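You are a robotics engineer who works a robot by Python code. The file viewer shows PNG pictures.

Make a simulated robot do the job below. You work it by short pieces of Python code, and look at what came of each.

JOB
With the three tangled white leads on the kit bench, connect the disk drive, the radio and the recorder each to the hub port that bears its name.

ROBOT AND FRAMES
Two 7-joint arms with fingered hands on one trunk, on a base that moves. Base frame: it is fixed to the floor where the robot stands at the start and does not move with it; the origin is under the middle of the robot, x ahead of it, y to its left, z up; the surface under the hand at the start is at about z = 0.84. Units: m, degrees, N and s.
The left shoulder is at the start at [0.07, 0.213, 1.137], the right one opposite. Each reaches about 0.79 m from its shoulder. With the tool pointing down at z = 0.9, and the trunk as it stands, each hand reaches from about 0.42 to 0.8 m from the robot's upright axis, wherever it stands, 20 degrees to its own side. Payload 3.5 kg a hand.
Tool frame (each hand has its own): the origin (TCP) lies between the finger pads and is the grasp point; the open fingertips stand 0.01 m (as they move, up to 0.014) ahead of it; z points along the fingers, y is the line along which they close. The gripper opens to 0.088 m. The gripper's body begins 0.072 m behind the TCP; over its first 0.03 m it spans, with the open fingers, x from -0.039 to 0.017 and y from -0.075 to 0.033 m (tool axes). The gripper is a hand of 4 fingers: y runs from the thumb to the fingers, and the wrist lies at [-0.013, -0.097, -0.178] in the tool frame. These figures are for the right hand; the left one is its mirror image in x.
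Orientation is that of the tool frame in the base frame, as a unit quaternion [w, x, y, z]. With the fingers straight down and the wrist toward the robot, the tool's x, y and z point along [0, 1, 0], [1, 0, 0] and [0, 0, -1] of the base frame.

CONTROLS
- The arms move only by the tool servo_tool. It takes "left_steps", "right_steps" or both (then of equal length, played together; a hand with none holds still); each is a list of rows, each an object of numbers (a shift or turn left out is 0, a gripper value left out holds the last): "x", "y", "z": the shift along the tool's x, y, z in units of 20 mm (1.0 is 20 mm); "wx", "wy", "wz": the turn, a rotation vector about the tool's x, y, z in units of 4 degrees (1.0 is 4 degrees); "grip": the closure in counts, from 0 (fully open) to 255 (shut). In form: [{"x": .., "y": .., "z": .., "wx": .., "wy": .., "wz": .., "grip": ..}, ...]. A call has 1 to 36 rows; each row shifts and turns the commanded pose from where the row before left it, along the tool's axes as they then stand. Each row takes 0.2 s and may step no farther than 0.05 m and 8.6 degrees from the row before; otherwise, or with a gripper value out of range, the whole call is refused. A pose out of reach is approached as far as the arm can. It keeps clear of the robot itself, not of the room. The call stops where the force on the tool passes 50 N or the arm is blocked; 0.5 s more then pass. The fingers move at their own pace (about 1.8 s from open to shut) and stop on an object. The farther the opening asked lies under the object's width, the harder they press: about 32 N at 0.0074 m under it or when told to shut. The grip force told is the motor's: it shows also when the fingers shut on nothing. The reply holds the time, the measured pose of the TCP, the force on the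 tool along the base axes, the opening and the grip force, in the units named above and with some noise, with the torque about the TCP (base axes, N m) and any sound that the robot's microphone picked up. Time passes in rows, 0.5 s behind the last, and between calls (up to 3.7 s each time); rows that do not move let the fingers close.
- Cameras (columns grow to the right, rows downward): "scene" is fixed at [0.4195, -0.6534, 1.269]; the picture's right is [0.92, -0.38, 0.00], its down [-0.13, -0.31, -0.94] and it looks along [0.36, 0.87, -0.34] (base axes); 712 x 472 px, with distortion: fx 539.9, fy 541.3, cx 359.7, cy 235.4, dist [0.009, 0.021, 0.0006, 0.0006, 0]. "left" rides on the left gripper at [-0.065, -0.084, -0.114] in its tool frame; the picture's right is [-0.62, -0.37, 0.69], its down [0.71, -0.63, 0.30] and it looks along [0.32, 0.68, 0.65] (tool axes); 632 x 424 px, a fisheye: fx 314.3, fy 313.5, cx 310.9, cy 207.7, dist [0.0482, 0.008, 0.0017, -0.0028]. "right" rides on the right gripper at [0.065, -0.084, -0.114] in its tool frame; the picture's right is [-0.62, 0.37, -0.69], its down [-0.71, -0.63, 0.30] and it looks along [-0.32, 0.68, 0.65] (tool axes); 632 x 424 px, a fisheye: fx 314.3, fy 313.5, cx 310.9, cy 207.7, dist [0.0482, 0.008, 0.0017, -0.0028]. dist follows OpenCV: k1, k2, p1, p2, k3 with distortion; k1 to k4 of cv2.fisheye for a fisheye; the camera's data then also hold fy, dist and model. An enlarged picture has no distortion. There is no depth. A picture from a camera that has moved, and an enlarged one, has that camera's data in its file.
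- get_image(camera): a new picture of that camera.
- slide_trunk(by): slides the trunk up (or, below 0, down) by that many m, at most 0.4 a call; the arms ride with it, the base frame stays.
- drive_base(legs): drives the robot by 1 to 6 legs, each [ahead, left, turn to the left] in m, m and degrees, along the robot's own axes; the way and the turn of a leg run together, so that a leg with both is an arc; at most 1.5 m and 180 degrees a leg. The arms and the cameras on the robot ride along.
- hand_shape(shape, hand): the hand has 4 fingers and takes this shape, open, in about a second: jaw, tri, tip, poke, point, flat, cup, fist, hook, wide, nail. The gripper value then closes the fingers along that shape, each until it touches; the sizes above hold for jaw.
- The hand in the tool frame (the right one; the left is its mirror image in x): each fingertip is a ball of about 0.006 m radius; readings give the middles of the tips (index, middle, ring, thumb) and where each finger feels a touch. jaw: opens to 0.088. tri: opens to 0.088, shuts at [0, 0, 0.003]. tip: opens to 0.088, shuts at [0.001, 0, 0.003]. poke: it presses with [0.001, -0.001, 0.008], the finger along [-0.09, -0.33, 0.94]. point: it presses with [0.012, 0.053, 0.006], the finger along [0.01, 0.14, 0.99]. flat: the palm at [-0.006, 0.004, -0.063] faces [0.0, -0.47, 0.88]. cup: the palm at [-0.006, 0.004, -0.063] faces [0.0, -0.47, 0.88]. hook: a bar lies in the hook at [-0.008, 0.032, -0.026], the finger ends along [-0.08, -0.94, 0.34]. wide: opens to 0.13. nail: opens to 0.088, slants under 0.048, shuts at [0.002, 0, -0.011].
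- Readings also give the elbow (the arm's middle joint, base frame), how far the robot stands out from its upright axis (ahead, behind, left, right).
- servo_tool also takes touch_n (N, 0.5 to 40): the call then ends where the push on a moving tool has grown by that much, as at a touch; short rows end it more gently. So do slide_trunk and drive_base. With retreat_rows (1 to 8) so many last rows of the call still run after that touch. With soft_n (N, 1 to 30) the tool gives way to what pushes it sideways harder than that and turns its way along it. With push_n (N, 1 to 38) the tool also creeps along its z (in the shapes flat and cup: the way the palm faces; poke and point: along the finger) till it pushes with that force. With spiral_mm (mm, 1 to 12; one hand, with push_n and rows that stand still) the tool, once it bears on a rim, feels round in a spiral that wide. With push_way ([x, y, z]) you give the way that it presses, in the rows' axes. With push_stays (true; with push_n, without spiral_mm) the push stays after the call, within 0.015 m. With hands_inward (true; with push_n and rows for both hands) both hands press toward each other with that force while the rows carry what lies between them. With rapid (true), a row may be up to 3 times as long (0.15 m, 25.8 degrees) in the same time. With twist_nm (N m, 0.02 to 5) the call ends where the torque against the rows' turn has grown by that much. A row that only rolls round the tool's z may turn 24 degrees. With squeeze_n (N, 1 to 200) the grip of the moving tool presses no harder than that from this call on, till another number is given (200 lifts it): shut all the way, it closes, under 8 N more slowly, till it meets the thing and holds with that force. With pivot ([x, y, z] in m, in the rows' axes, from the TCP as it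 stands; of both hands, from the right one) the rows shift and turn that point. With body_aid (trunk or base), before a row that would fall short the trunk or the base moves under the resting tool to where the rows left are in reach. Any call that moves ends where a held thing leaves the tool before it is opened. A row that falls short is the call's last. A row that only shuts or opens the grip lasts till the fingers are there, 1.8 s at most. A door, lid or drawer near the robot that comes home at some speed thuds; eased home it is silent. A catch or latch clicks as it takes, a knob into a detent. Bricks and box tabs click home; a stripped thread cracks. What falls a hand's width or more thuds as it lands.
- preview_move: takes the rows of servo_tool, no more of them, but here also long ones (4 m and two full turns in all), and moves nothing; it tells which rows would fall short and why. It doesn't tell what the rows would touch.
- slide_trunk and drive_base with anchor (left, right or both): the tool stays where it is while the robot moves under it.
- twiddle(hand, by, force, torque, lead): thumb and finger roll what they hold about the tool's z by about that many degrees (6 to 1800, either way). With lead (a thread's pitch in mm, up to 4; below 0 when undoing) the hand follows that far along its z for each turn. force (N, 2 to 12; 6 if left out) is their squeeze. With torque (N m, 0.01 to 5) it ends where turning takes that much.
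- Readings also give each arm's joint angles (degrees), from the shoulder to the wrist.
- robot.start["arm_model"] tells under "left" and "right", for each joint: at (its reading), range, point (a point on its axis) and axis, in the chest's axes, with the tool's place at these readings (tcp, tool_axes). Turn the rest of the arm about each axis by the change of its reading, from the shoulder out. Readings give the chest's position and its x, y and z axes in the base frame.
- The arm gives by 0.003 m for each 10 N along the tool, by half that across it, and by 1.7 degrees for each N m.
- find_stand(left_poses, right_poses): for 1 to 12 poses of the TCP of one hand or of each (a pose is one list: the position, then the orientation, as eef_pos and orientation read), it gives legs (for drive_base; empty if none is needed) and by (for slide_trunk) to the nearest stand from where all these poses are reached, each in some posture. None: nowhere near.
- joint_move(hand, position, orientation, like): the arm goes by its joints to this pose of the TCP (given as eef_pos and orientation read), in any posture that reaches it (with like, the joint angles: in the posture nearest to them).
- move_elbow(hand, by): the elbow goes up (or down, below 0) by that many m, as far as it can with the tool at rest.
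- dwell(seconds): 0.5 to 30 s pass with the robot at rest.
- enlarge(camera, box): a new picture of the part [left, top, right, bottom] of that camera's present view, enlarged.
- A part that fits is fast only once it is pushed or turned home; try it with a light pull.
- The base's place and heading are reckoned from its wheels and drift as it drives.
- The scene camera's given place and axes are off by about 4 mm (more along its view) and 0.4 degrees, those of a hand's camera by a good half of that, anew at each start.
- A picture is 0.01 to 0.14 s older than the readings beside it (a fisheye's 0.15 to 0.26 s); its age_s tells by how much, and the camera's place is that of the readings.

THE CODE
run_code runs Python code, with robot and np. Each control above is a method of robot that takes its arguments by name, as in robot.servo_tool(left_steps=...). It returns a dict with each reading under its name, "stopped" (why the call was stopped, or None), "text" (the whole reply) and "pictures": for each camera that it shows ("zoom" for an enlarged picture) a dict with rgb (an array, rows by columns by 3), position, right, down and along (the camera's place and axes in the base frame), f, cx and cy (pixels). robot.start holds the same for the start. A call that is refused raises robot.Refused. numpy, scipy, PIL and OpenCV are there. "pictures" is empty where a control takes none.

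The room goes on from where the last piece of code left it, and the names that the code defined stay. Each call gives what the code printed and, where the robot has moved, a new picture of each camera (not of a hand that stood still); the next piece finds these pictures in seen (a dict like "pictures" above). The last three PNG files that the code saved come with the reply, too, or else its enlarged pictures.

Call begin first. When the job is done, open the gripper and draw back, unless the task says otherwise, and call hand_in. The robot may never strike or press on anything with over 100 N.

Request:
begin()

```text
The code runs in /workdir/runs/start0.
t: 0.0
left_eef_pos: [0.4626, 0.222, 1.1647]
left_orientation: [0.0, 0.707, 0.708, -0.001]
left_wrist_force: [0.2, -1.1, 0.6]
left_ft_torque: [0.01, -0.01, -0.01]
left_opening: 0.0877
left_grasp_force: 0.0
left_shape: jaw
left_fingertips: [[-0.005, 0.0492, 0.0023], [0.0087, 0.05, 0.0034], [0.0222, 0.0509, -0.0008], [0.0005, -0.05, 0.0016]]
left_joint angles: [164.0, 40.8, 50.5, 112.5, 67.3, -20.0, -23.8]
left_elbow: [0.1525, 0.3903, 1.3609]
right_eef_pos: [0.5376, -0.1614, 1.1707]
right_orientation: [0.0, 0.707, 0.707, -0.001]
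right_wrist_force: [0.1, 0.4, 0.2]
right_ft_torque: [0.0, 0.02, -0.02]
right_opening: 0.0878
right_grasp_force: 0.0
right_shape: jaw
right_fingertips: [[0.0047, 0.049, 0.0024], [-0.0092, 0.0506, 0.0034], [-0.0223, 0.0489, 0.0006], [-0.0006, -0.0501, 0.0012]]
right_joint angles: [146.6, 27.4, 61.8, 91.0, 70.8, -16.9, -27.8]
right_elbow: [0.2332, -0.3278, 1.3584]
trunk travel left (down, up): [-0.7, 0.14]
robot x, y, heading: [-0.0022, 0.0033, 0.0]
stands out: [0.602, 0.265, 0.464, 0.401]
chest position: [0.0025, -0.0007, 1.1363]
chest axes: [[1.0, 0.0, -0.0027], [0.0, 1.0, -0.0003], [0.0027, 0.0003, 1.0]]
at 0 s; pictures: scene, right, left
```

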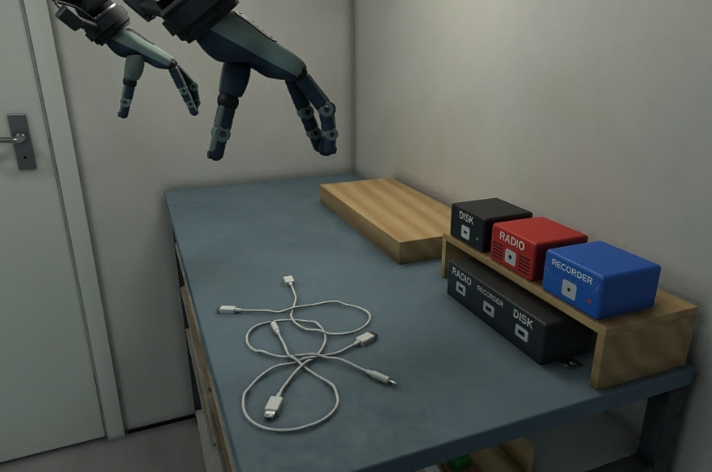

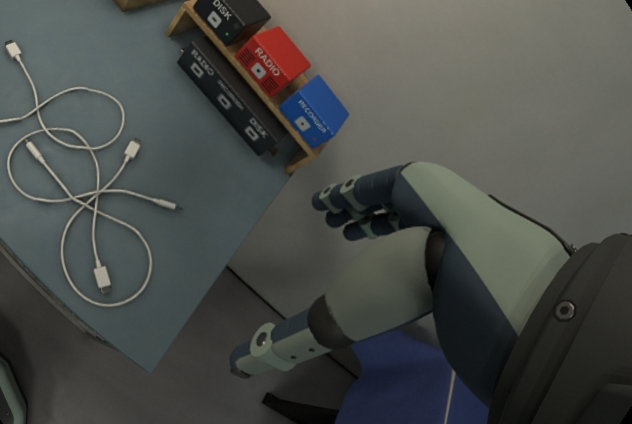

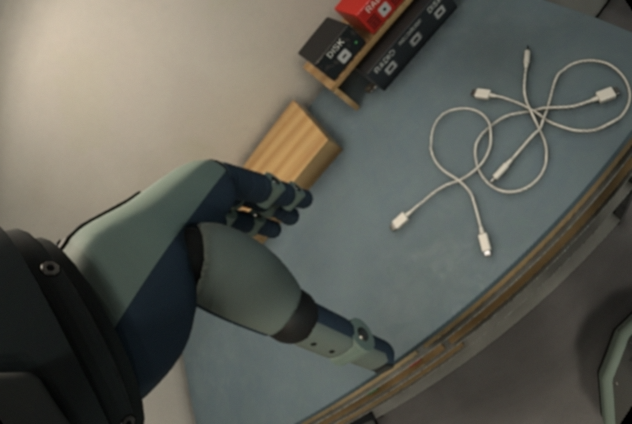

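```python
import numpy as np, cv2
from PIL import Image
print(robot.start.keys())
for k,v in robot.start['pictures'].items():
    print(k,{a:b for a,b in v.items() if a!='rgb'})
print(robot.start['arm_model'])
r=robot.enlarge(camera='scene',box=[200,260,420,440])
print(r['text'])
Image.fromarray(r['pictures']['zoom']['rgb']).save('a.png')
print({a:b for a,b in r['pictures']['zoom'].items() if a!='rgb'}, r['pictures']['zoom']['rgb'].shape)
r=robot.enlarge(camera='scene',box=[430,185,700,395])
Image.fromarray(r['pictures']['zoom']['rgb']).save('b.png')
```

```text
dict_keys(['stopped', 'text', 't', 'left_eef_pos', 'left_orientation', 'left_wrist_force', 'left_ft_torque', 'left_opening', 'left_grasp_force', 'left_shape', 'left_fingertips', 'left_joint angles', 'left_elbow', 'right_eef_pos', 'right_orientation', 'right_wrist_force', 'right_ft_torque', 'right_opening', 'right_grasp_force', 'right_shape', 'right_fingertips', 'right_joint angles', 'right_elbow', 'trunk travel left (down, up)', 'robot x, y, heading', 'stands out', 'chest position', 'chest axes', 'pictures', 'arm_model'])
scene {'position': array([ 0.4195, -0.6534,  1.269 ]), 'right': array([ 0.9246, -0.3809,  0.    ]), 'down': array([-0.1287, -0.3124, -0.9412]), 'along': array([ 0.3585,  0.8702, -0.3379]), 'f': 539.9, 'cx': 359.7, 'cy': 235.4, 'fy': 541.3, 'dist': array([0.009 , 0.021 , 0.0006, 0.0006, 0.    ]), 'model': 'radial', 'age_s': 0.106}
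right {'position': array([ 0.454 , -0.0971,  1.2836]), 'right': array([ 0.3703, -0.6195,  0.6922]), 'down': array([-0.6302, -0.715 , -0.3027]), 'along': array([ 0.6824, -0.3241, -0.6552]), 'f': 314.3, 'cx': 310.9, 'cy': 207.7, 'fy': 313.5, 'dist': array([ 0.0482,  0.008 ,  0.0017, -0.0028]), 'model': 'fisheye', 'age_s': 0.175}
left {'position': array([0.3802, 0.1587, 1.2793]), 'right': array([-0.3679, -0.619 , -0.6939]), 'down': array([-0.6298,  0.7148, -0.3038]), 'along': array([ 0.6841,  0.3252, -0.6529]), 'f': 314.3, 'cx': 310.9, 'cy': 207.7, 'fy': 313.5, 'dist': array([ 0.0482,  0.008 ,  0.0017, -0.0028]), 'model': 'fisheye', 'age_s': 0.243}
{'left': {'at': [164.05, 40.79, 50.55, 112.55, 67.25, -19.98, -23.78], 'range': [[-66.0, 170.0], [-23.0, 147.0], [-147.0, 147.0], [2.0, 144.0], [-84.0, 84.0], [-115.0, 115.0], [-172.0, 172.0]], 'point': [[0.067, 0.145, 0.0004], [0.067, 0.2125, 0.0004], [0.0852, 0.2703, 0.0649], [0.1494, 0.3883, 0.2245], [0.299, 0.2241, 0.2494], [0.3581, 0.2341, 0.209], [0.3914, 0.2341, 0.1652]], 'axis': [[0.0, -1.0, -0.0003], [-0.9622, -0.0001, 0.2722], [-0.2061, -0.653, -0.7288], [0.63, 0.4813, -0.6095], [0.4775, 0.3789, 0.7928], [0.3212, -0.9151, 0.2438], [-0.6054, -0.0004, 0.7959]], 'slides': [False, False, False, False, False, False, False], 'tcp': [0.4558, 0.2216, 0.0316], 'tool_axes': [[-0.0003, 1.0, 0.0003], [1.0, 0.0003, 0.0045], [0.0045, 0.0003, -1.0]]}, 'right': {'at': [146.58, 27.44, 61.79, 91.01, 70.76, -16.91, -27.85], 'range': [[-66.0, 170.0], [-23.0, 147.0], [-147.0, 147.0], [2.0, 144.0], [-84.0, 84.0], [-115.0, 115.0], [-172.0, 172.0]], 'point': [[0.067, -0.1458, 0.0003], [0.067, -0.2132, 0.0003], [0.1101, -0.2541, 0.066], [0.2285, -0.3267, 0.2215], [0.3779, -0.1645, 0.258], [0.4346, -0.1743, 0.2141], [0.4678, -0.1743, 0.1704]], 'axis':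 [[0.0, -1.0, -0.0003], [0.8361, 0.0002, -0.5485], [0.4868, -0.461, 0.742], [-0.6174, 0.4193, 0.6656], [-0.4976, 0.4472, -0.7433], [-0.3719, -0.8841, -0.2829], [0.6051, 0.0003, -0.7962]], 'slides': [False, False, False, False, False, False, False], 'tcp': [0.5322, -0.1617, 0.0367], 'tool_axes': [[0.0, 1.0, 0.0003], [1.0, 0.0, 0.0041], [0.0041, 0.0003, -1.0]]}}
2.65 times; it has an f, cx and cy of its own
{'position': array([ 0.4195, -0.6534,  1.269 ]), 'right': array([ 0.9246, -0.3809,  0.    ]), 'down': array([-0.1287, -0.3124, -0.9412]), 'along': array([ 0.3585,  0.8702, -0.3379]), 'f': 1431.1, 'cx': 487.6, 'cy': -65.0, 'age_s': 0.106} (475, 712, 3)
at 0 s; pictures: a.png, b.png
```

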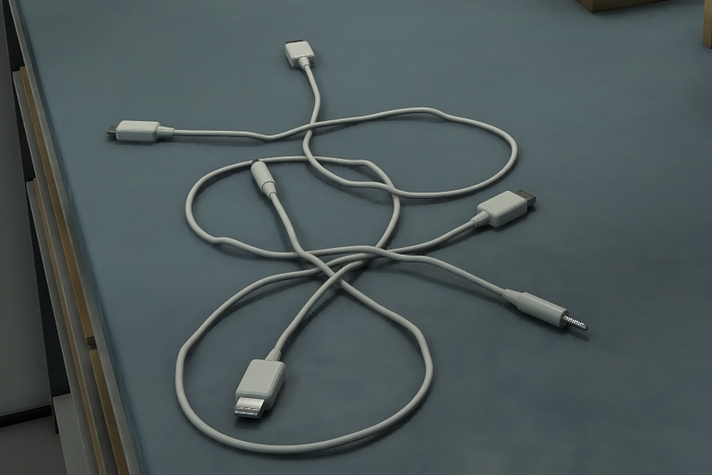

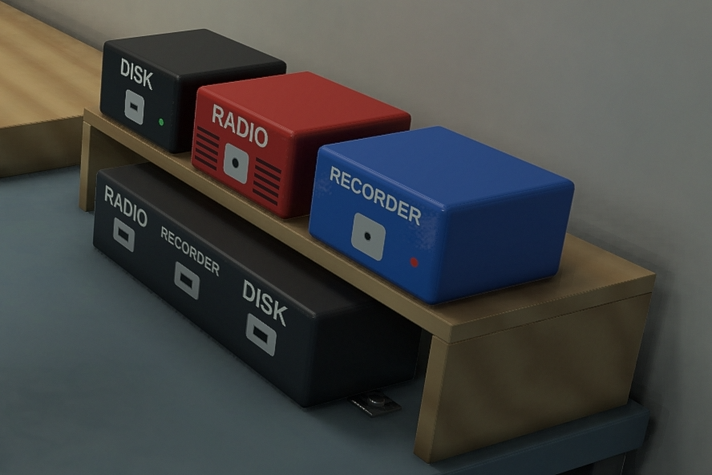

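```python
r=robot.enlarge(camera='right',box=[0,20,220,330])
Image.fromarray(r['pictures']['zoom']['rgb']).save('a.png')
print({a:b for a,b in r['pictures']['zoom'].items() if a!='rgb'}, r['pictures']['zoom']['rgb'].shape)
r=robot.enlarge(camera='left',box=[380,30,632,270])
Image.fromarray(r['pictures']['zoom']['rgb']).save('b.png')
r=robot.enlarge(camera='right',box=[160,0,360,180])
Image.fromarray(r['pictures']['zoom']['rgb']).save('c.png')
```

```text
{'position': array([ 0.454 , -0.0971,  1.2836]), 'right': array([ 0.3703, -0.6195,  0.6922]), 'down': array([-0.6302, -0.715 , -0.3027]), 'along': array([ 0.6824, -0.3241, -0.6552]), 'f': 404.6, 'cx': 704.0, 'cy': 397.0, 'age_s': 0.175} (632, 632, 3)
at 0 s; pictures: a.png, b.png, c.png
```

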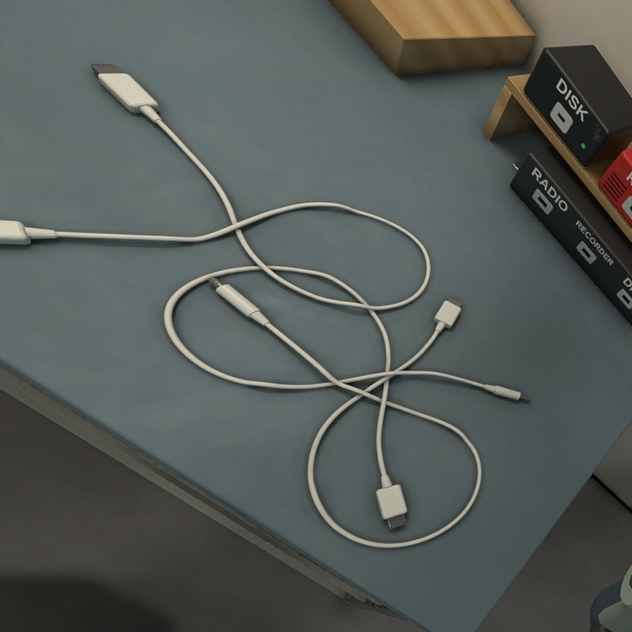

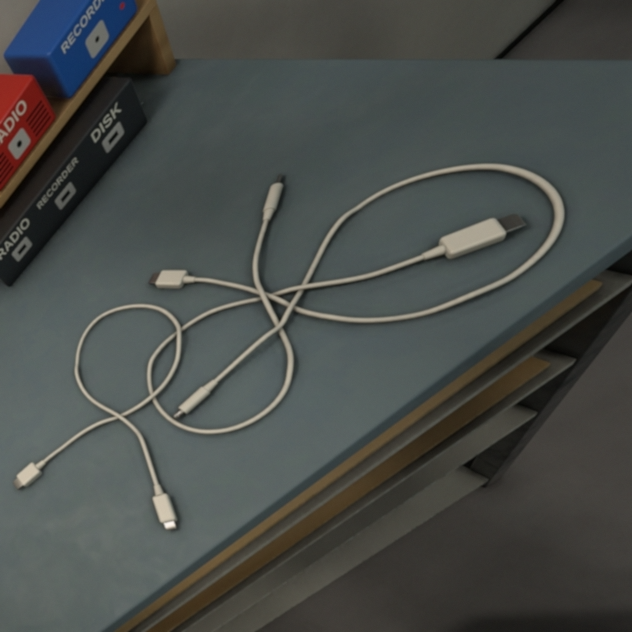

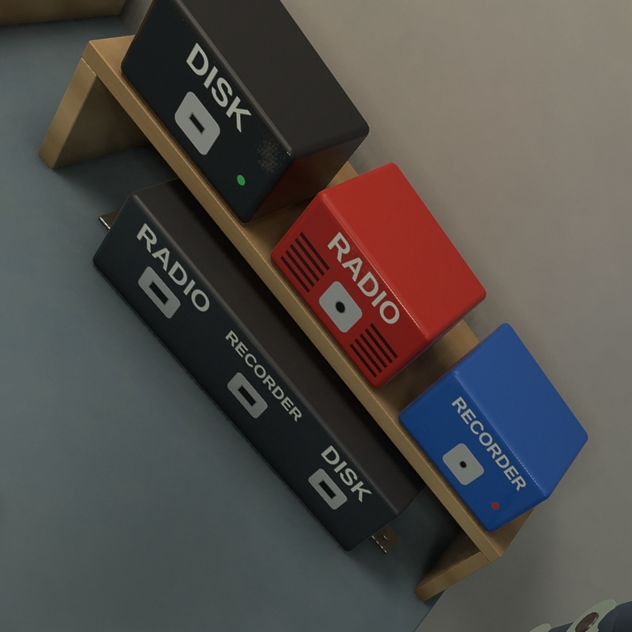

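```python
from scipy.spatial.transform import Rotation as Rot
def ray(p,u,v):
    f=p['f']; fy=p.get('fy',f)
    K=np.array([[f,0,p['cx']],[0,fy,p['cy']],[0,0,1.]])
    m=p.get('model',None)
    pt=np.array([[[u,v]]],float)
    if m=='fisheye':
        x,y=cv2.fisheye.undistortPoints(pt,K,np.array(p['dist'],float).reshape(4,1))[0,0]
    elif m=='radial':
        x,y=cv2.undistortPoints(pt,K,np.array(p['dist'],float))[0,0]
    else:
        x,y=(u-p['cx'])/f,(v-p['cy'])/fy
    d=x*np.array(p['right'])+y*np.array(p['down'])+np.array(p['along'])
    return np.array(p['position'],float),d/np.linalg.norm(d)
def proj(p,P):
    P=np.atleast_2d(np.array(P,float))
    Rm=np.array([p['right'],p['down'],p['along']])
    c=(P-p['position'])@Rm.T
    f=p['f']; fy=p.get('fy',f); m=p.get('model',None)
    x=c[:,0]/c[:,2]; y=c[:,1]/c[:,2]
    if m=='fisheye':
        r=np.hypot(c[:,0],c[:,1]); th=np.arctan2(r,c[:,2]); k=p['dist']
        td=th*(1+k[0]*th**2+k[1]*th**4+k[2]*th**6+k[3]*th**8)
        x=td*c[:,0]/np.maximum(r,1e-9); y=td*c[:,1]/np.maximum(r,1e-9)
    elif m=='radial':
        k1,k2,p1,p2,k3=p['dist']; r2=x*x+y*y; s=1+k1*r2+k2*r2**2+k3*r2**3
        x,y=x*s+2*p1*x*y+p2*(r2+2*x*x), y*s+p1*(r2+2*y*y)+2*p2*x*y
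    return np.stack([f*x+p['cx'],fy*y+p['cy']],1)
def onz(p,u,v,z):
    o,d=ray(p,u,v); return o+d*(z-o[2])/d[2]
def tri(obs):
    A=np.zeros((3,3));b=np.zeros(3);rs=[]
    for p,u,v in obs:
        o,d=ray(p,u,v); M=np.eye(3)-np.outer(d,d); A+=M;b+=M@o; rs.append((o,M))
    X=np.linalg.solve(A,b)
    return X,[round(float(np.linalg.norm(M@(X-o)))*1000,1) for o,M in rs]
def zoom(cam,box,name=None):
    r=robot.enlarge(camera=cam,box=[int(b) for b in box]); p=r['pictures']['zoom']
    if name: Image.fromarray(p['rgb']).save(name)
    return p
np.set_printoptions(precision=4,suppress=True)
zs1=zoom('scene',[440,250,560,350],'a.png')
zs2=zoom('scene',[440,200,600,310],'b.png')
zr1=zoom('right',[170,30,290,160],'c.png')
```

```text
at 0 s; pictures: a.png, b.png, c.png
```

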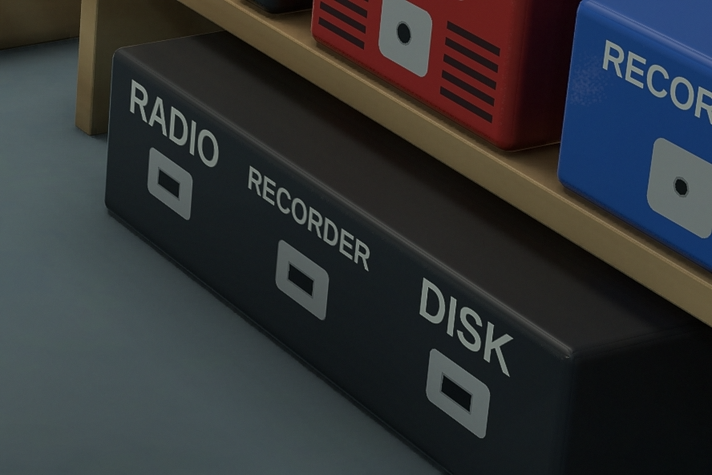

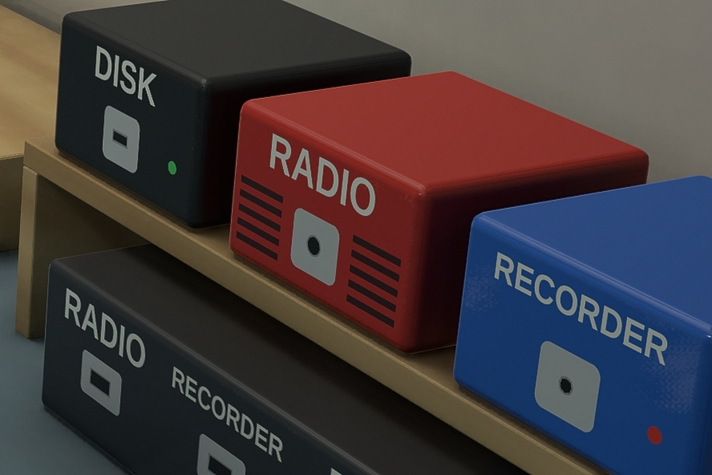

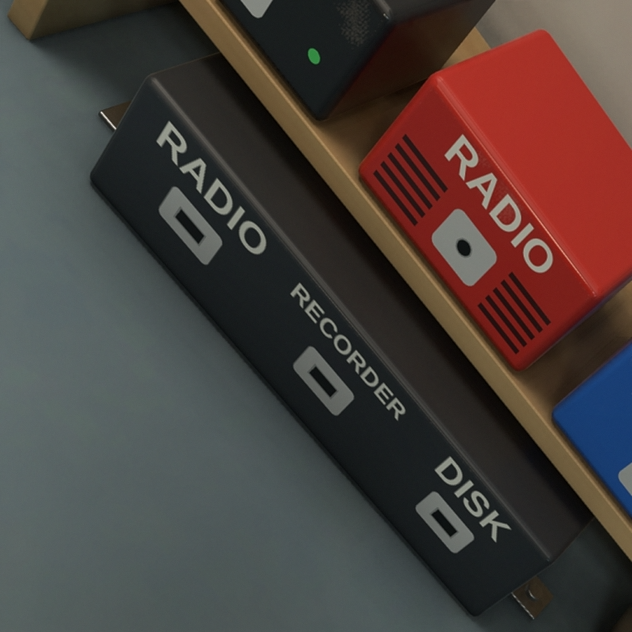

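```python
zr2=zoom('right',[160,0,360,180])
ports0={}
ports0['hRADIO']=tri([(zs1,169,184),(zr1,190,226)])
ports0['hREC']=tri([(zs1,301,279),(zr1,323,381)])
ports0['hDISK']=tri([(zs1,457,393),(zr1,444,522)])
ports0['DISK']=tri([(zs2,120,139),(zr2,197,123)])
ports0['RADIO']=tri([(zs2,314,246),(zr2,340,307)])
ports0['REC']=tri([(zs2,566,386),(zr2,463,464)])
for k,v in ports0.items(): print(k,v)
za=zoom('scene',[205,265,325,345],'a.png')
zb=zoom('scene',[295,320,415,400],'b.png')
zc=zoom('scene',[235,360,355,440],'c.png')
```

```text
hRADIO (array([0.8876, 0.0414, 0.8789]), [1.0, 1.0])
hREC (array([ 0.8879, -0.0367,  0.8789]), [1.2, 1.2])
hDISK (array([ 0.8888, -0.1149,  0.8782]), [1.3, 1.3])
DISK (array([0.9185, 0.0853, 0.9602]), [1.2, 1.2])
RADIO (array([ 0.9194, -0.0367,  0.9597]), [1.6, 1.6])
REC (array([ 0.9203, -0.1591,  0.9592]), [1.6, 1.6])
at 0 s; pictures: a.png, b.png, c.png
```

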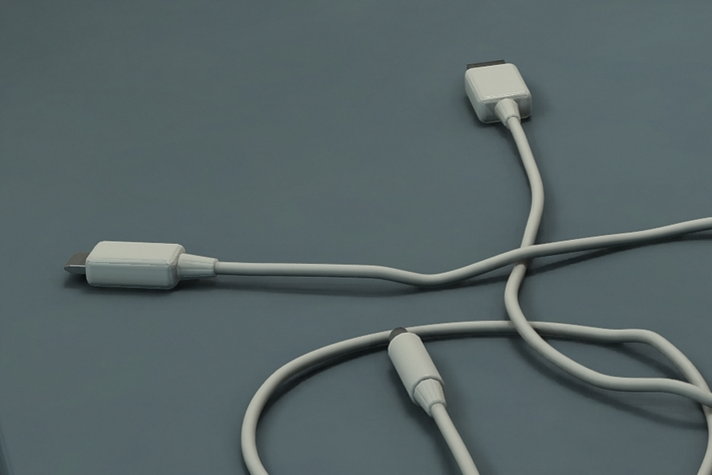

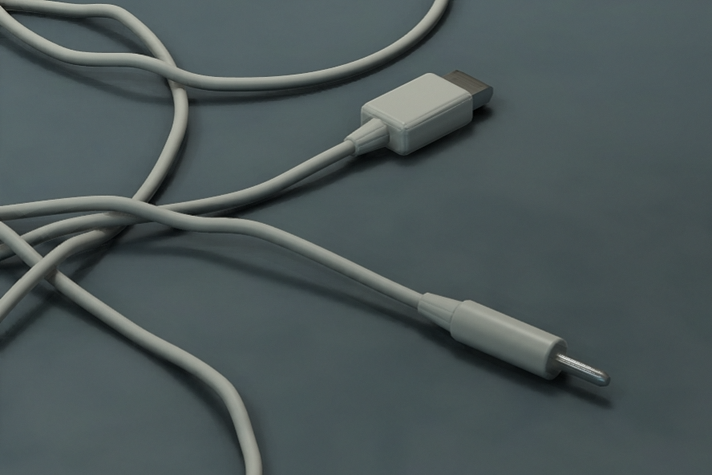

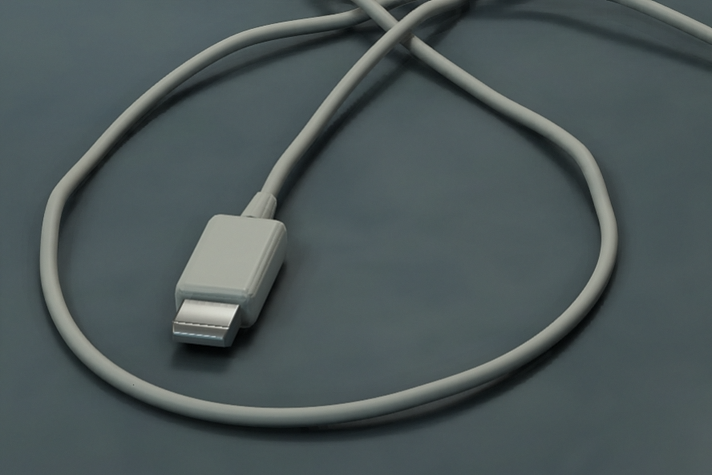

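```python
def ortho(p,x0,x1,y0,y1,z,res=0.0005,grid=0.05):
    # image: up = +x, left = +y
    xs=np.arange(x1,x0,-res); ys=np.arange(y1,y0,-res)
    X,Y=np.meshgrid(xs,ys,indexing='ij')
    uv=proj(p,np.stack([X.ravel(),Y.ravel(),np.full(X.size,z)],1)).reshape(*X.shape,2).astype(np.float32)
    im=cv2.remap(p['rgb'],uv[...,0],uv[...,1],cv2.INTER_CUBIC)
    im=np.ascontiguousarray(im)
    if grid:
        for x in np.arange(np.ceil(x0/grid)*grid,x1,grid):
            r=int(round((x1-x)/res)); cv2.line(im,(0,r),(8,r),(255,255,0),1); cv2.putText(im,'%.2f'%x,(10,r+4),0,0.4,(255,255,0),1)
            for y in np.arange(np.ceil(y0/grid)*grid,y1,grid):
                c=int(round((y1-y)/res)); cv2.circle(im,(c,r),1,(255,255,0),-1)
        for y in np.arange(np.ceil(y0/grid)*grid,y1,grid):
            c=int(round((y1-y)/res)); cv2.line(im,(c,0),(c,8),(255,255,0),1); cv2.putText(im,'%.2f'%y,(c-15,20),0,0.4,(255,255,0),1)
    return im
zr=zoom('right',[0,20,220,330])
zs=zoom('scene',[200,260,420,440])
Image.fromarray(ortho(zr,0.42,0.85,-0.25,0.27,0.844)).save('a.png')
Image.fromarray(ortho(zs,0.42,0.85,-0.25,0.27,0.844)).save('b.png')
zx=zoom('right',[65,165,135,235],'c.png')
print(tri([(zr,529,400),(zs,586,327)]), tri([(zr,398,525),(zs,248,412)]), tri([(zr,101,68),(zs,296,41)]))
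```

```text
(array([ 0.688 , -0.1248,  0.8534]), [1.2, 1.2]) (array([ 0.5222, -0.1247,  0.8538]), [0.2, 0.2]) (array([0.6455, 0.2523, 0.8575]), [1.2, 1.2])
at 0 s; pictures: a.png, b.png, c.png
```

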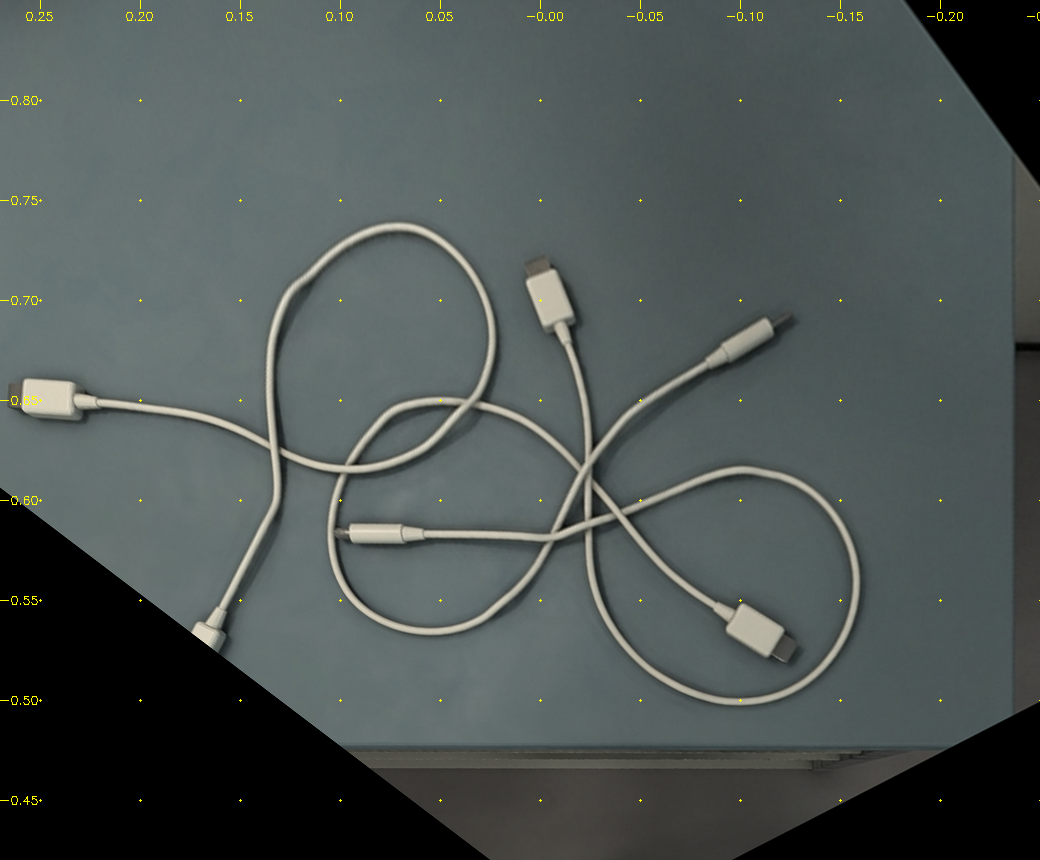

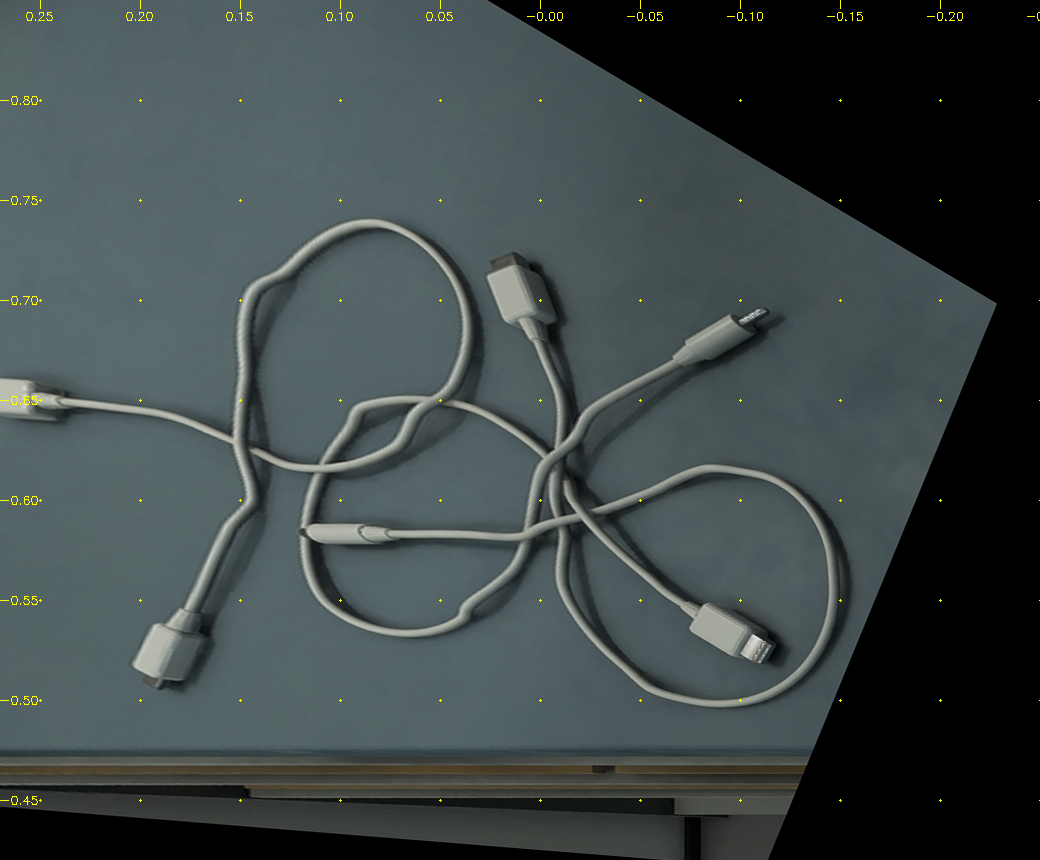

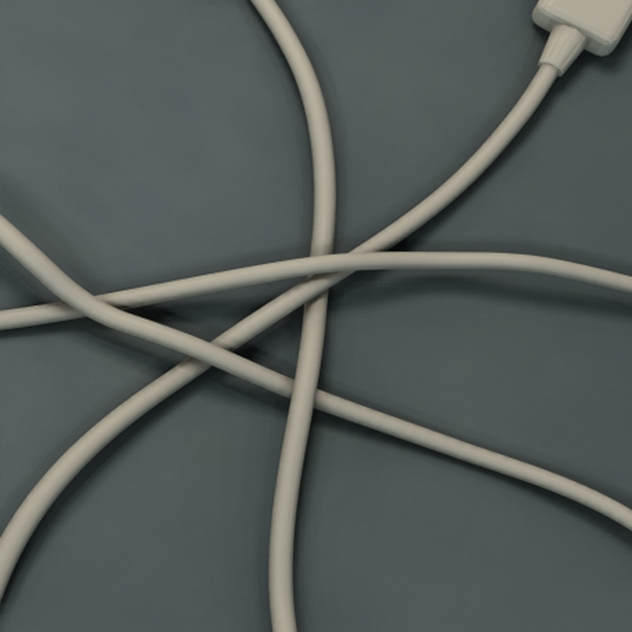

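```python
import time
r=robot.hand_shape(shape='tip',hand='right'); print(r['text'])
zoom('scene',[170,0,370,180],'a.png')
r=robot.servo_tool(right_steps=[{'grip':200}]*2); print(r['right_fingertips'],r['right_opening'])
zoom('scene',[170,0,370,180],'b.png')
Image.fromarray(robot.get_image(camera='right')['pictures']['right']['rgb']).save('c.png')
```

```text
t: 0.9
left_eef_pos: [0.4626, 0.2218, 1.165]
left_orientation: [0.0, 0.707, 0.708, -0.001]
left_wrist_force: [-0.6, 0.0, 0.0]
left_ft_torque: [-0.01, -0.04, -0.01]
left_opening: 0.0877
left_grasp_force: 0.0
left_shape: jaw
left_fingertips: [[-0.005, 0.0492, 0.0023], [0.0087, 0.05, 0.0034], [0.0222, 0.0509, -0.0008], [0.0005, -0.05, 0.0016]]
left_joint angles: [164.1, 40.7, 50.6, 112.4, 67.3, -20.1, -23.8]
left_elbow: [0.1541, 0.3875, 1.3583]
right_eef_pos: [0.5376, -0.1616, 1.1712]
right_orientation: [0.0, 0.707, 0.707, -0.001]
right_wrist_force: [0.1, -0.9, 0.3]
right_ft_torque: [-0.04, -0.01, 0.0]
right_opening: 0.0882
right_grasp_force: 0.0
right_shape: tip
right_fingertips: [[0.0002, 0.0487, 0.0014], [-0.0068, -0.0036, -0.0356], [-0.0212, -0.0055, -0.0428], [-0.0006, -0.0501, 0.0012]]
right_joint angles: [146.6, 27.4, 61.8, 90.9, 70.8, -17.0, -28.0]
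right_elbow: [0.2332, -0.3278, 1.3584]
trunk travel left (down, up): [-0.7, 0.14]
robot x, y, heading: [-0.0022, 0.0033, 0.0]
stands out: [0.595, 0.265, 0.464, 0.401]
chest position: [0.0025, -0.0007, 1.1363]
chest axes: [[1.0, 0.0, -0.0026], [0.0, 1.0, -0.0003], [0.0026, 0.0003, 1.0]]
[[0.0005, 0.0147, 0.0038], [-0.0073, -0.0039, -0.0398], [-0.0209, -0.0055, -0.0463], [-0.0006, -0.0157, 0.003]] 0.0183
at 4 s; pictures: scene, right, a.png, b.png, c.png
```

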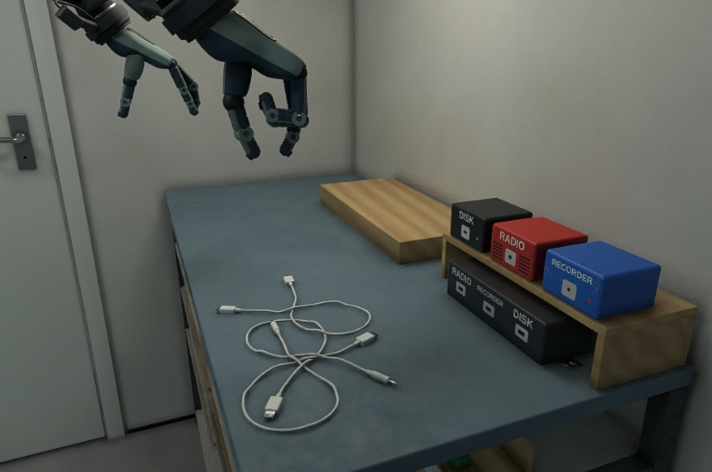

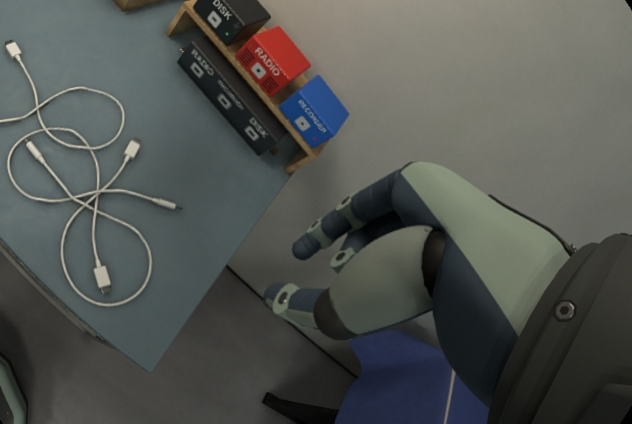

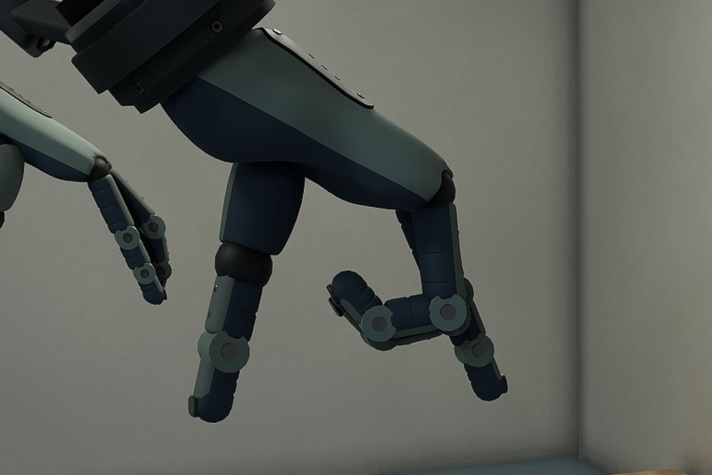

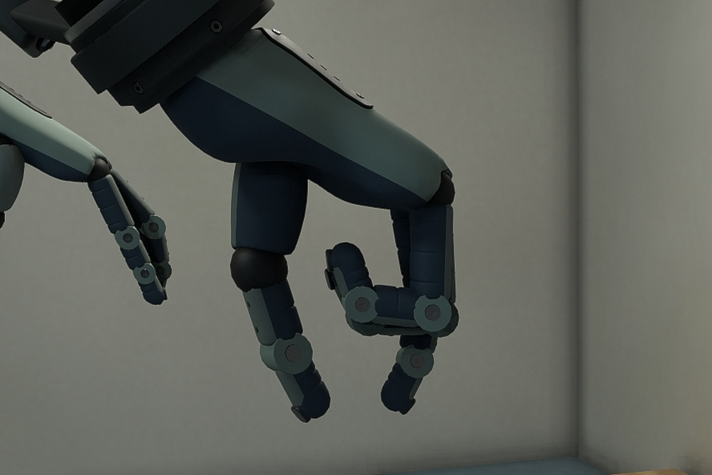

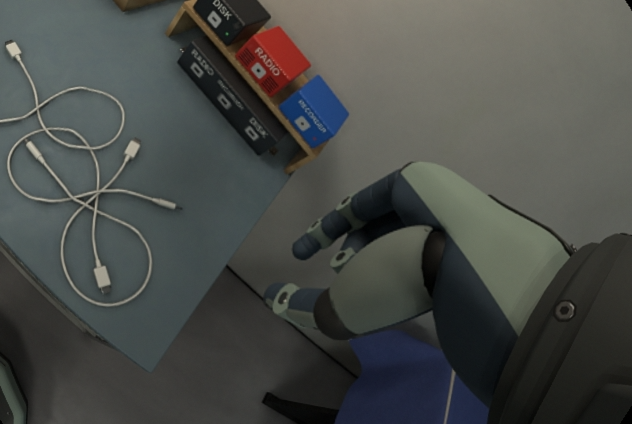

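```python
for sh,nm in (('tri','a.png'),('nail','b.png'),('jaw','c.png')):
    r=robot.hand_shape(shape=sh,hand='right'); print(sh,r['right_fingertips'])
    for g in (150,205,228):
        r=robot.servo_tool(right_steps=[{'grip':g}]*2); print(g,r['right_fingertips'],r['right_opening'])
    zoom('scene',[200,60,340,180],nm)
```

```text
tri [[0.0074, 0.0456, 0.0026], [-0.0069, 0.0445, 0.0019], [-0.0209, -0.0055, -0.0463], [-0.0001, -0.0483, 0.0016]]
150 [[0.0076, 0.0232, 0.0036], [-0.0078, 0.0241, 0.0028], [-0.0209, -0.0055, -0.0463], [-0.0002, -0.0243, 0.0029]] 0.0356
205 [[0.0073, 0.0141, 0.0025], [-0.0069, 0.0154, 0.0024], [-0.0209, -0.0055, -0.0463], [0.0006, -0.015, 0.0034]] 0.0167
228 [[0.0066, 0.0107, 0.0025], [-0.0071, 0.011, 0.0036], [-0.0217, -0.0055, -0.0473], [0.0005, -0.0111, 0.0034]] 0.0091
nail [[0.0009, 0.0475, 0.0015], [-0.0064, -0.0036, -0.0361], [-0.0212, -0.0051, -0.0463], [-0.0003, -0.0493, 0.0017]]
150 [[0.0002, 0.0243, -0.0108], [-0.007, -0.0039, -0.039], [-0.0212, -0.0051, -0.0463], [0.0004, -0.0246, -0.0121]] 0.0366
205 [[0.0016, 0.0112, -0.0111], [-0.0065, -0.0033, -0.0404], [-0.0212, -0.0064, -0.0472], [0.0024, -0.0142, -0.0124]] 0.0157
228 [[0.0018, 0.0112, -0.0116], [-0.0065, -0.0033, -0.0404], [-0.0212, -0.0058, -0.0461], [0.0021, -0.0105, -0.0119]] 0.009
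jaw [[0.0047, 0.0491, 0.0018], [-0.0084, 0.0464, 0.0035], [-0.0232, 0.0428, 0.0008], [0.0013, -0.0487, 0.0019]]
150 [[0.0051, 0.0232, 0.0033], [-0.0088, 0.0239, 0.0035], [-0.0223, 0.0253, -0.0007], [0.0009, -0.0247, 0.0024]] 0.037
205 [[0.0047, 0.0133, 0.0031], [-0.009, 0.0139, 0.0028], [-0.0233, 0.0164, 0.0006], [0.0006, -0.0141, 0.0024]] 0.0181
228 [[0.005, 0.0118, 0.0032], [-0.0088, 0.0113, 0.004], [-0.0229, 0.0127, 0.0009], [-0.0002, -0.0116, 0.0019]] 0.009
at 20 s; pictures: scene, right, a.png, b.png, c.png
```

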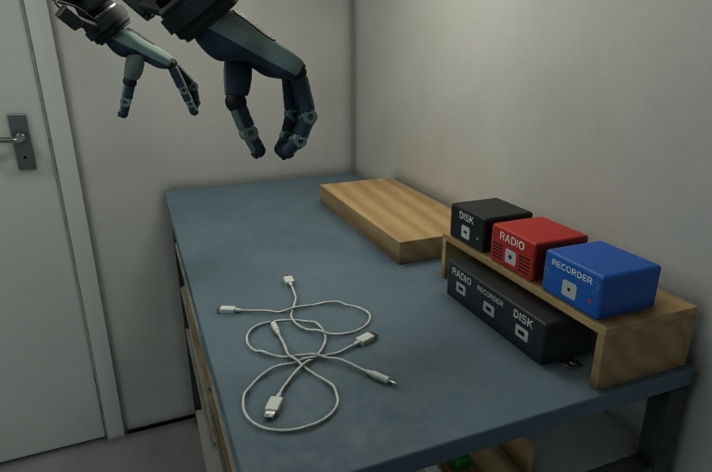

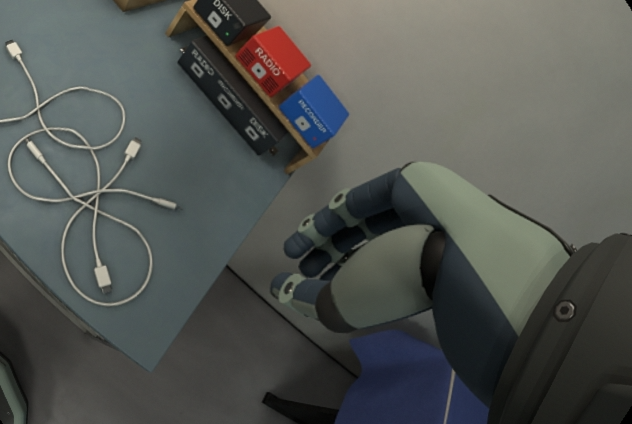

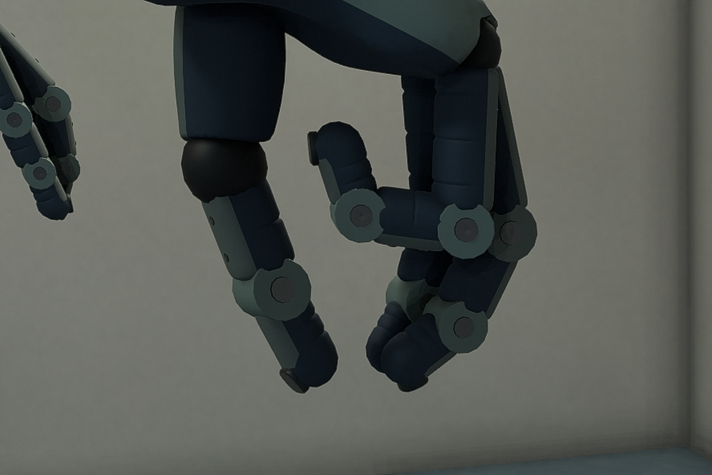

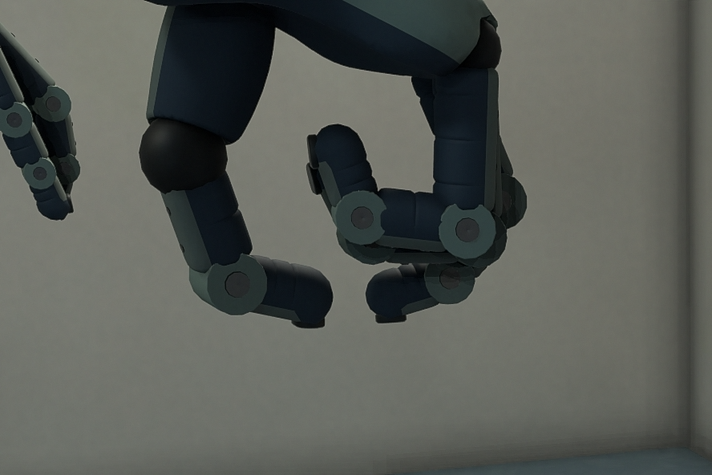

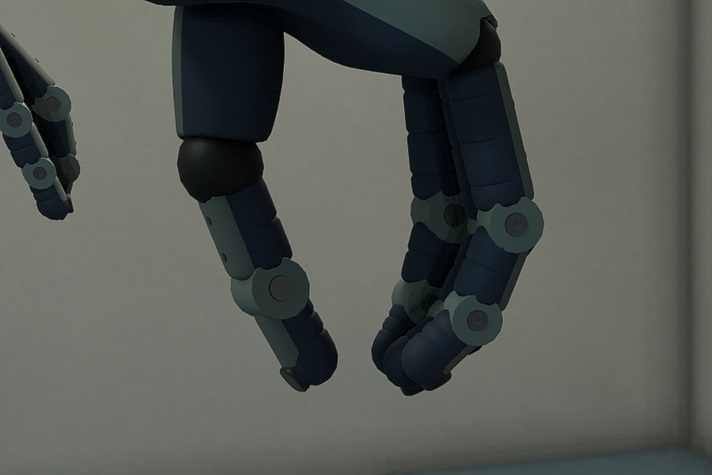

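```python
from scipy.optimize import least_squares
AM=robot.start['arm_model']
def q2R(q): return Rot.from_quat([q[1],q[2],q[3],q[0]]).as_matrix()
def R2q(R):
    q=Rot.from_matrix(R).as_quat(); return [float(q[3]),float(q[0]),float(q[1]),float(q[2])]
def rodr(a,t):
    K=np.array([[0,-a[2],a[1]],[a[2],0,-a[0]],[-a[1],a[0],0]]); return np.eye(3)+np.sin(t)*K+(1-np.cos(t))*K@K
def fk(h,q,full=False):
    m=AM[h]; R=np.eye(3); t=np.zeros(3); pts=[]
    for i in range(7):
        a=np.array(m['axis'][i]); a=a/np.linalg.norm(a); p=np.array(m['point'][i])
        pts.append(R@p+t)
        Ri=rodr(a,np.radians(q[i]-m['at'][i])); ti=p-Ri@p
        t=R@ti+t; R=R@Ri
    P=R@np.array(m['tcp'])+t; Rt=R@np.array(m['tool_axes']).T
    return (P,Rt,np.array(pts)) if full else (P,Rt)
def ik(h,P,Rt,chest,q0,margin=4):
    rg=np.array(AM[h]['range']); lo=rg[:,0]+margin; hi=rg[:,1]-margin
    def res(q):
        p,R=fk(h,q); return np.r_[(p+chest-P)*10, Rot.from_matrix(R@Rt.T).as_rotvec(), 0.0002*(q-q0)]
    s=least_squares(res,np.clip(q0,lo+.1,hi-.1),bounds=(lo,hi),max_nfev=60)
    e=res(s.x); return s.x,np.linalg.norm(e[:3])/10,np.degrees(np.linalg.norm(e[3:6]))
def gripR(h,heading,tilt,side='index'):
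    # plug points along heading; side = which side of the hand leads; tilt leans the hand back
    a=np.radians(heading); t=np.radians(tilt); f=np.array([np.cos(a),np.sin(a),0]); up=np.array([0,0,1.])
    z=f*np.sin(t)-up*np.cos(t); lead=f*np.cos(t)+up*np.sin(t)
    s=1 if (h=='right')==(side=='index') else -1
    x=s*lead; y=np.cross(z,x); return np.stack([x,y,z],1)
t0=time.time()
for bx,cz in ((0.15,1.136),(0.15,1.27)):
  chest=np.array([bx,0,cz])
  for h,side,tilt in (('right','index',22),('right','ring',38),('left','index',22),('left','ring',38)):
    out=[]
    for P in ([0.87,0.04,0.88],[0.87,-0.115,0.88],[0.90,0.085,0.96],[0.90,-0.16,0.96]):
        q,e,ea=ik(h,np.array(P),gripR(h,0,tilt,side),chest,np.array(AM[h]['at']))
        out.append('%.0f/%.0f'%(e*1000,ea))
    print(bx,cz,h,side,out,np.round(q))
print(time.time()-t0)
```

```text
0.15 1.136 right index ['22/22', '10/15', '33/32', '7/7'] [ 92. -17. -41.  11.   1. -67. 116.]
0.15 1.136 right ring ['0/0', '0/0', '9/7', '0/0'] [  97.   14.   44.   28.   -2.  -48. -119.]
0.15 1.136 left index ['11/12', '35/33', '14/22', '49/44'] [ 75. -19. 122.  32.  15.  61. -27.]
0.15 1.136 left ring ['0/0', '7/5', '0/0', '24/14'] [  90.  -19.   51.   18.    5.  -18. -114.]
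0.15 1.27 right index ['39/28', '17/14', '46/35', '13/12'] [ 78. -16. -47.  11.   0. -52. 125.]
0.15 1.27 right ring ['19/8', '5/3', '25/12', '5/4'] [  77.    8.   54.   11.   -0.  -43. -133.]
0.15 1.27 left index ['26/29', '57/38', '19/18', '67/45'] [ 65. -19. 115.  25.   9.  48. -25.]
0.15 1.27 left ring ['8/5', '39/12', '5/4', '49/16'] [  73.  -19.   62.   14.    2.   -8. -135.]
4.240240097045898
at 20 s; pictures: none, as the robot has not moved
```

```python
S={}
def upd(r):
    global last
    if 'right_eef_pos' in r: last=r
    return r
def state():
    return upd(robot.dwell(seconds=0.5))
def pose(h,r=None):
    r=r or last
    return np.array(r[h+'_eef_pos']),q2R(r[h+'_orientation'])
def rows_between(P0,R0,P1,R1,step=0.03,astep=6,n=None):
    rv=Rot.from_matrix(R0.T@R1).as_rotvec(); ang=np.degrees(np.linalg.norm(rv))
    if n is None: n=max(1,int(np.ceil(max(np.linalg.norm(P1-P0)/step,ang/astep))))
    rows=[]; R=R0.copy(); dR=Rot.from_rotvec(rv/n).as_matrix()
    for i in range(n):
        d=R.T@((P1-P0)/n)/0.02; w=np.degrees(rv/n)/4
        rows.append(dict(x=float(d[0]),y=float(d[1]),z=float(d[2]),wx=float(w[0]),wy=float(w[1]),wz=float(w[2])))
        R=R@dR
    return rows
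def brief(h,r=None):
    r=r or last
    print(h,'pos',r[h+'_eef_pos'],'F',r[h+'_wrist_force'],'open',r[h+'_opening'],'gf',r[h+'_grasp_force'],'q',r[h+'_joint angles'],'stop',r['stopped'])
def move(h,P=None,R=None,step=0.03,astep=6,grip=None,quiet=False,**kw):
    P0,R0=pose(h)
    P=P0 if P is None else np.array(P,float); R=R0 if R is None else R
    rows=rows_between(P0,R0,P,R,step,astep)
    if grip is not None: rows[0]['grip']=grip
    for i in range(0,len(rows),36):
        r=upd(robot.servo_tool(**{h+'_steps':rows[i:i+36]},**kw))
        if r['stopped']: break
    P1,R1=pose(h)
    if not quiet:
        brief(h); print('  err mm',np.round((P1-P)*1000,1),'deg',round(np.degrees(np.linalg.norm(Rot.from_matrix(R1@R.T).as_rotvec())),2))
    return r
def preview(h,P,R,**kw):
    P0,R0=pose(h); rows=rows_between(P0,R0,np.array(P,float),R,**kw)
    return robot.preview_move(**{h+'_steps':rows})['text']
def Rz(a): return Rot.from_euler('z',a,degrees=True).as_matrix()
def Ry(a): return Rot.from_euler('y',a,degrees=True).as_matrix()
def Rx(a): return Rot.from_euler('x',a,degrees=True).as_matrix()
upd(robot.hand_shape(shape='tip',hand='right'))
upd(robot.hand_shape(shape='tip',hand='left'))
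P,R=pose('right')
Rn=Ry(35)@R
print(preview('right',P+[-0.08,0,0],Rn))
```

```text
every row is in reach
right fingertips at the last pose, as now bent (base frame): [[0.496, -0.161, 1.141], [0.477, -0.168, 1.205], [0.479, -0.182, 1.212], [0.416, -0.161, 1.199]]
at 22 s; pictures: scene, right
```

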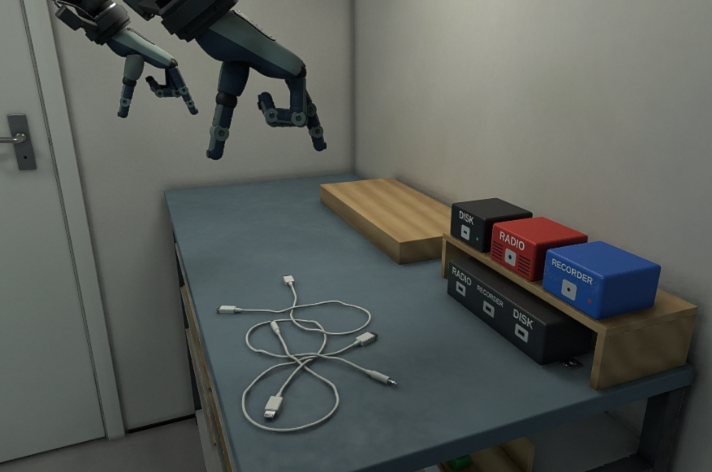

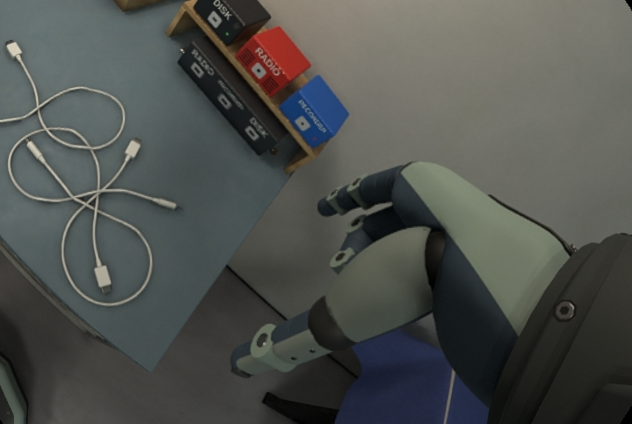

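```python
P,R=pose('right'); Rstart=R.copy()
Rn=Rx(15)@Ry(45)@R
print(preview('right',P+[-0.12,0.02,-0.02],Rn))
r=move('right',P+[-0.12,0.02,-0.02],Rn)
```

```text
every row is in reach
right fingertips at the last pose, as now bent (base frame): [[0.45, -0.132, 1.116], [0.443, -0.156, 1.178], [0.446, -0.171, 1.181], [0.381, -0.15, 1.185]]
right pos [0.4171, -0.1398, 1.153] F [-0.2, -0.3, -0.4] open 0.0767 gf 0.1 q [148.9, 20.5, 44.6, 83.7, 70.1, -70.5, -35.6] stop None
  err mm [-0.6  0.5  1.3] deg 0.31
at 26 s; pictures: scene, right
```

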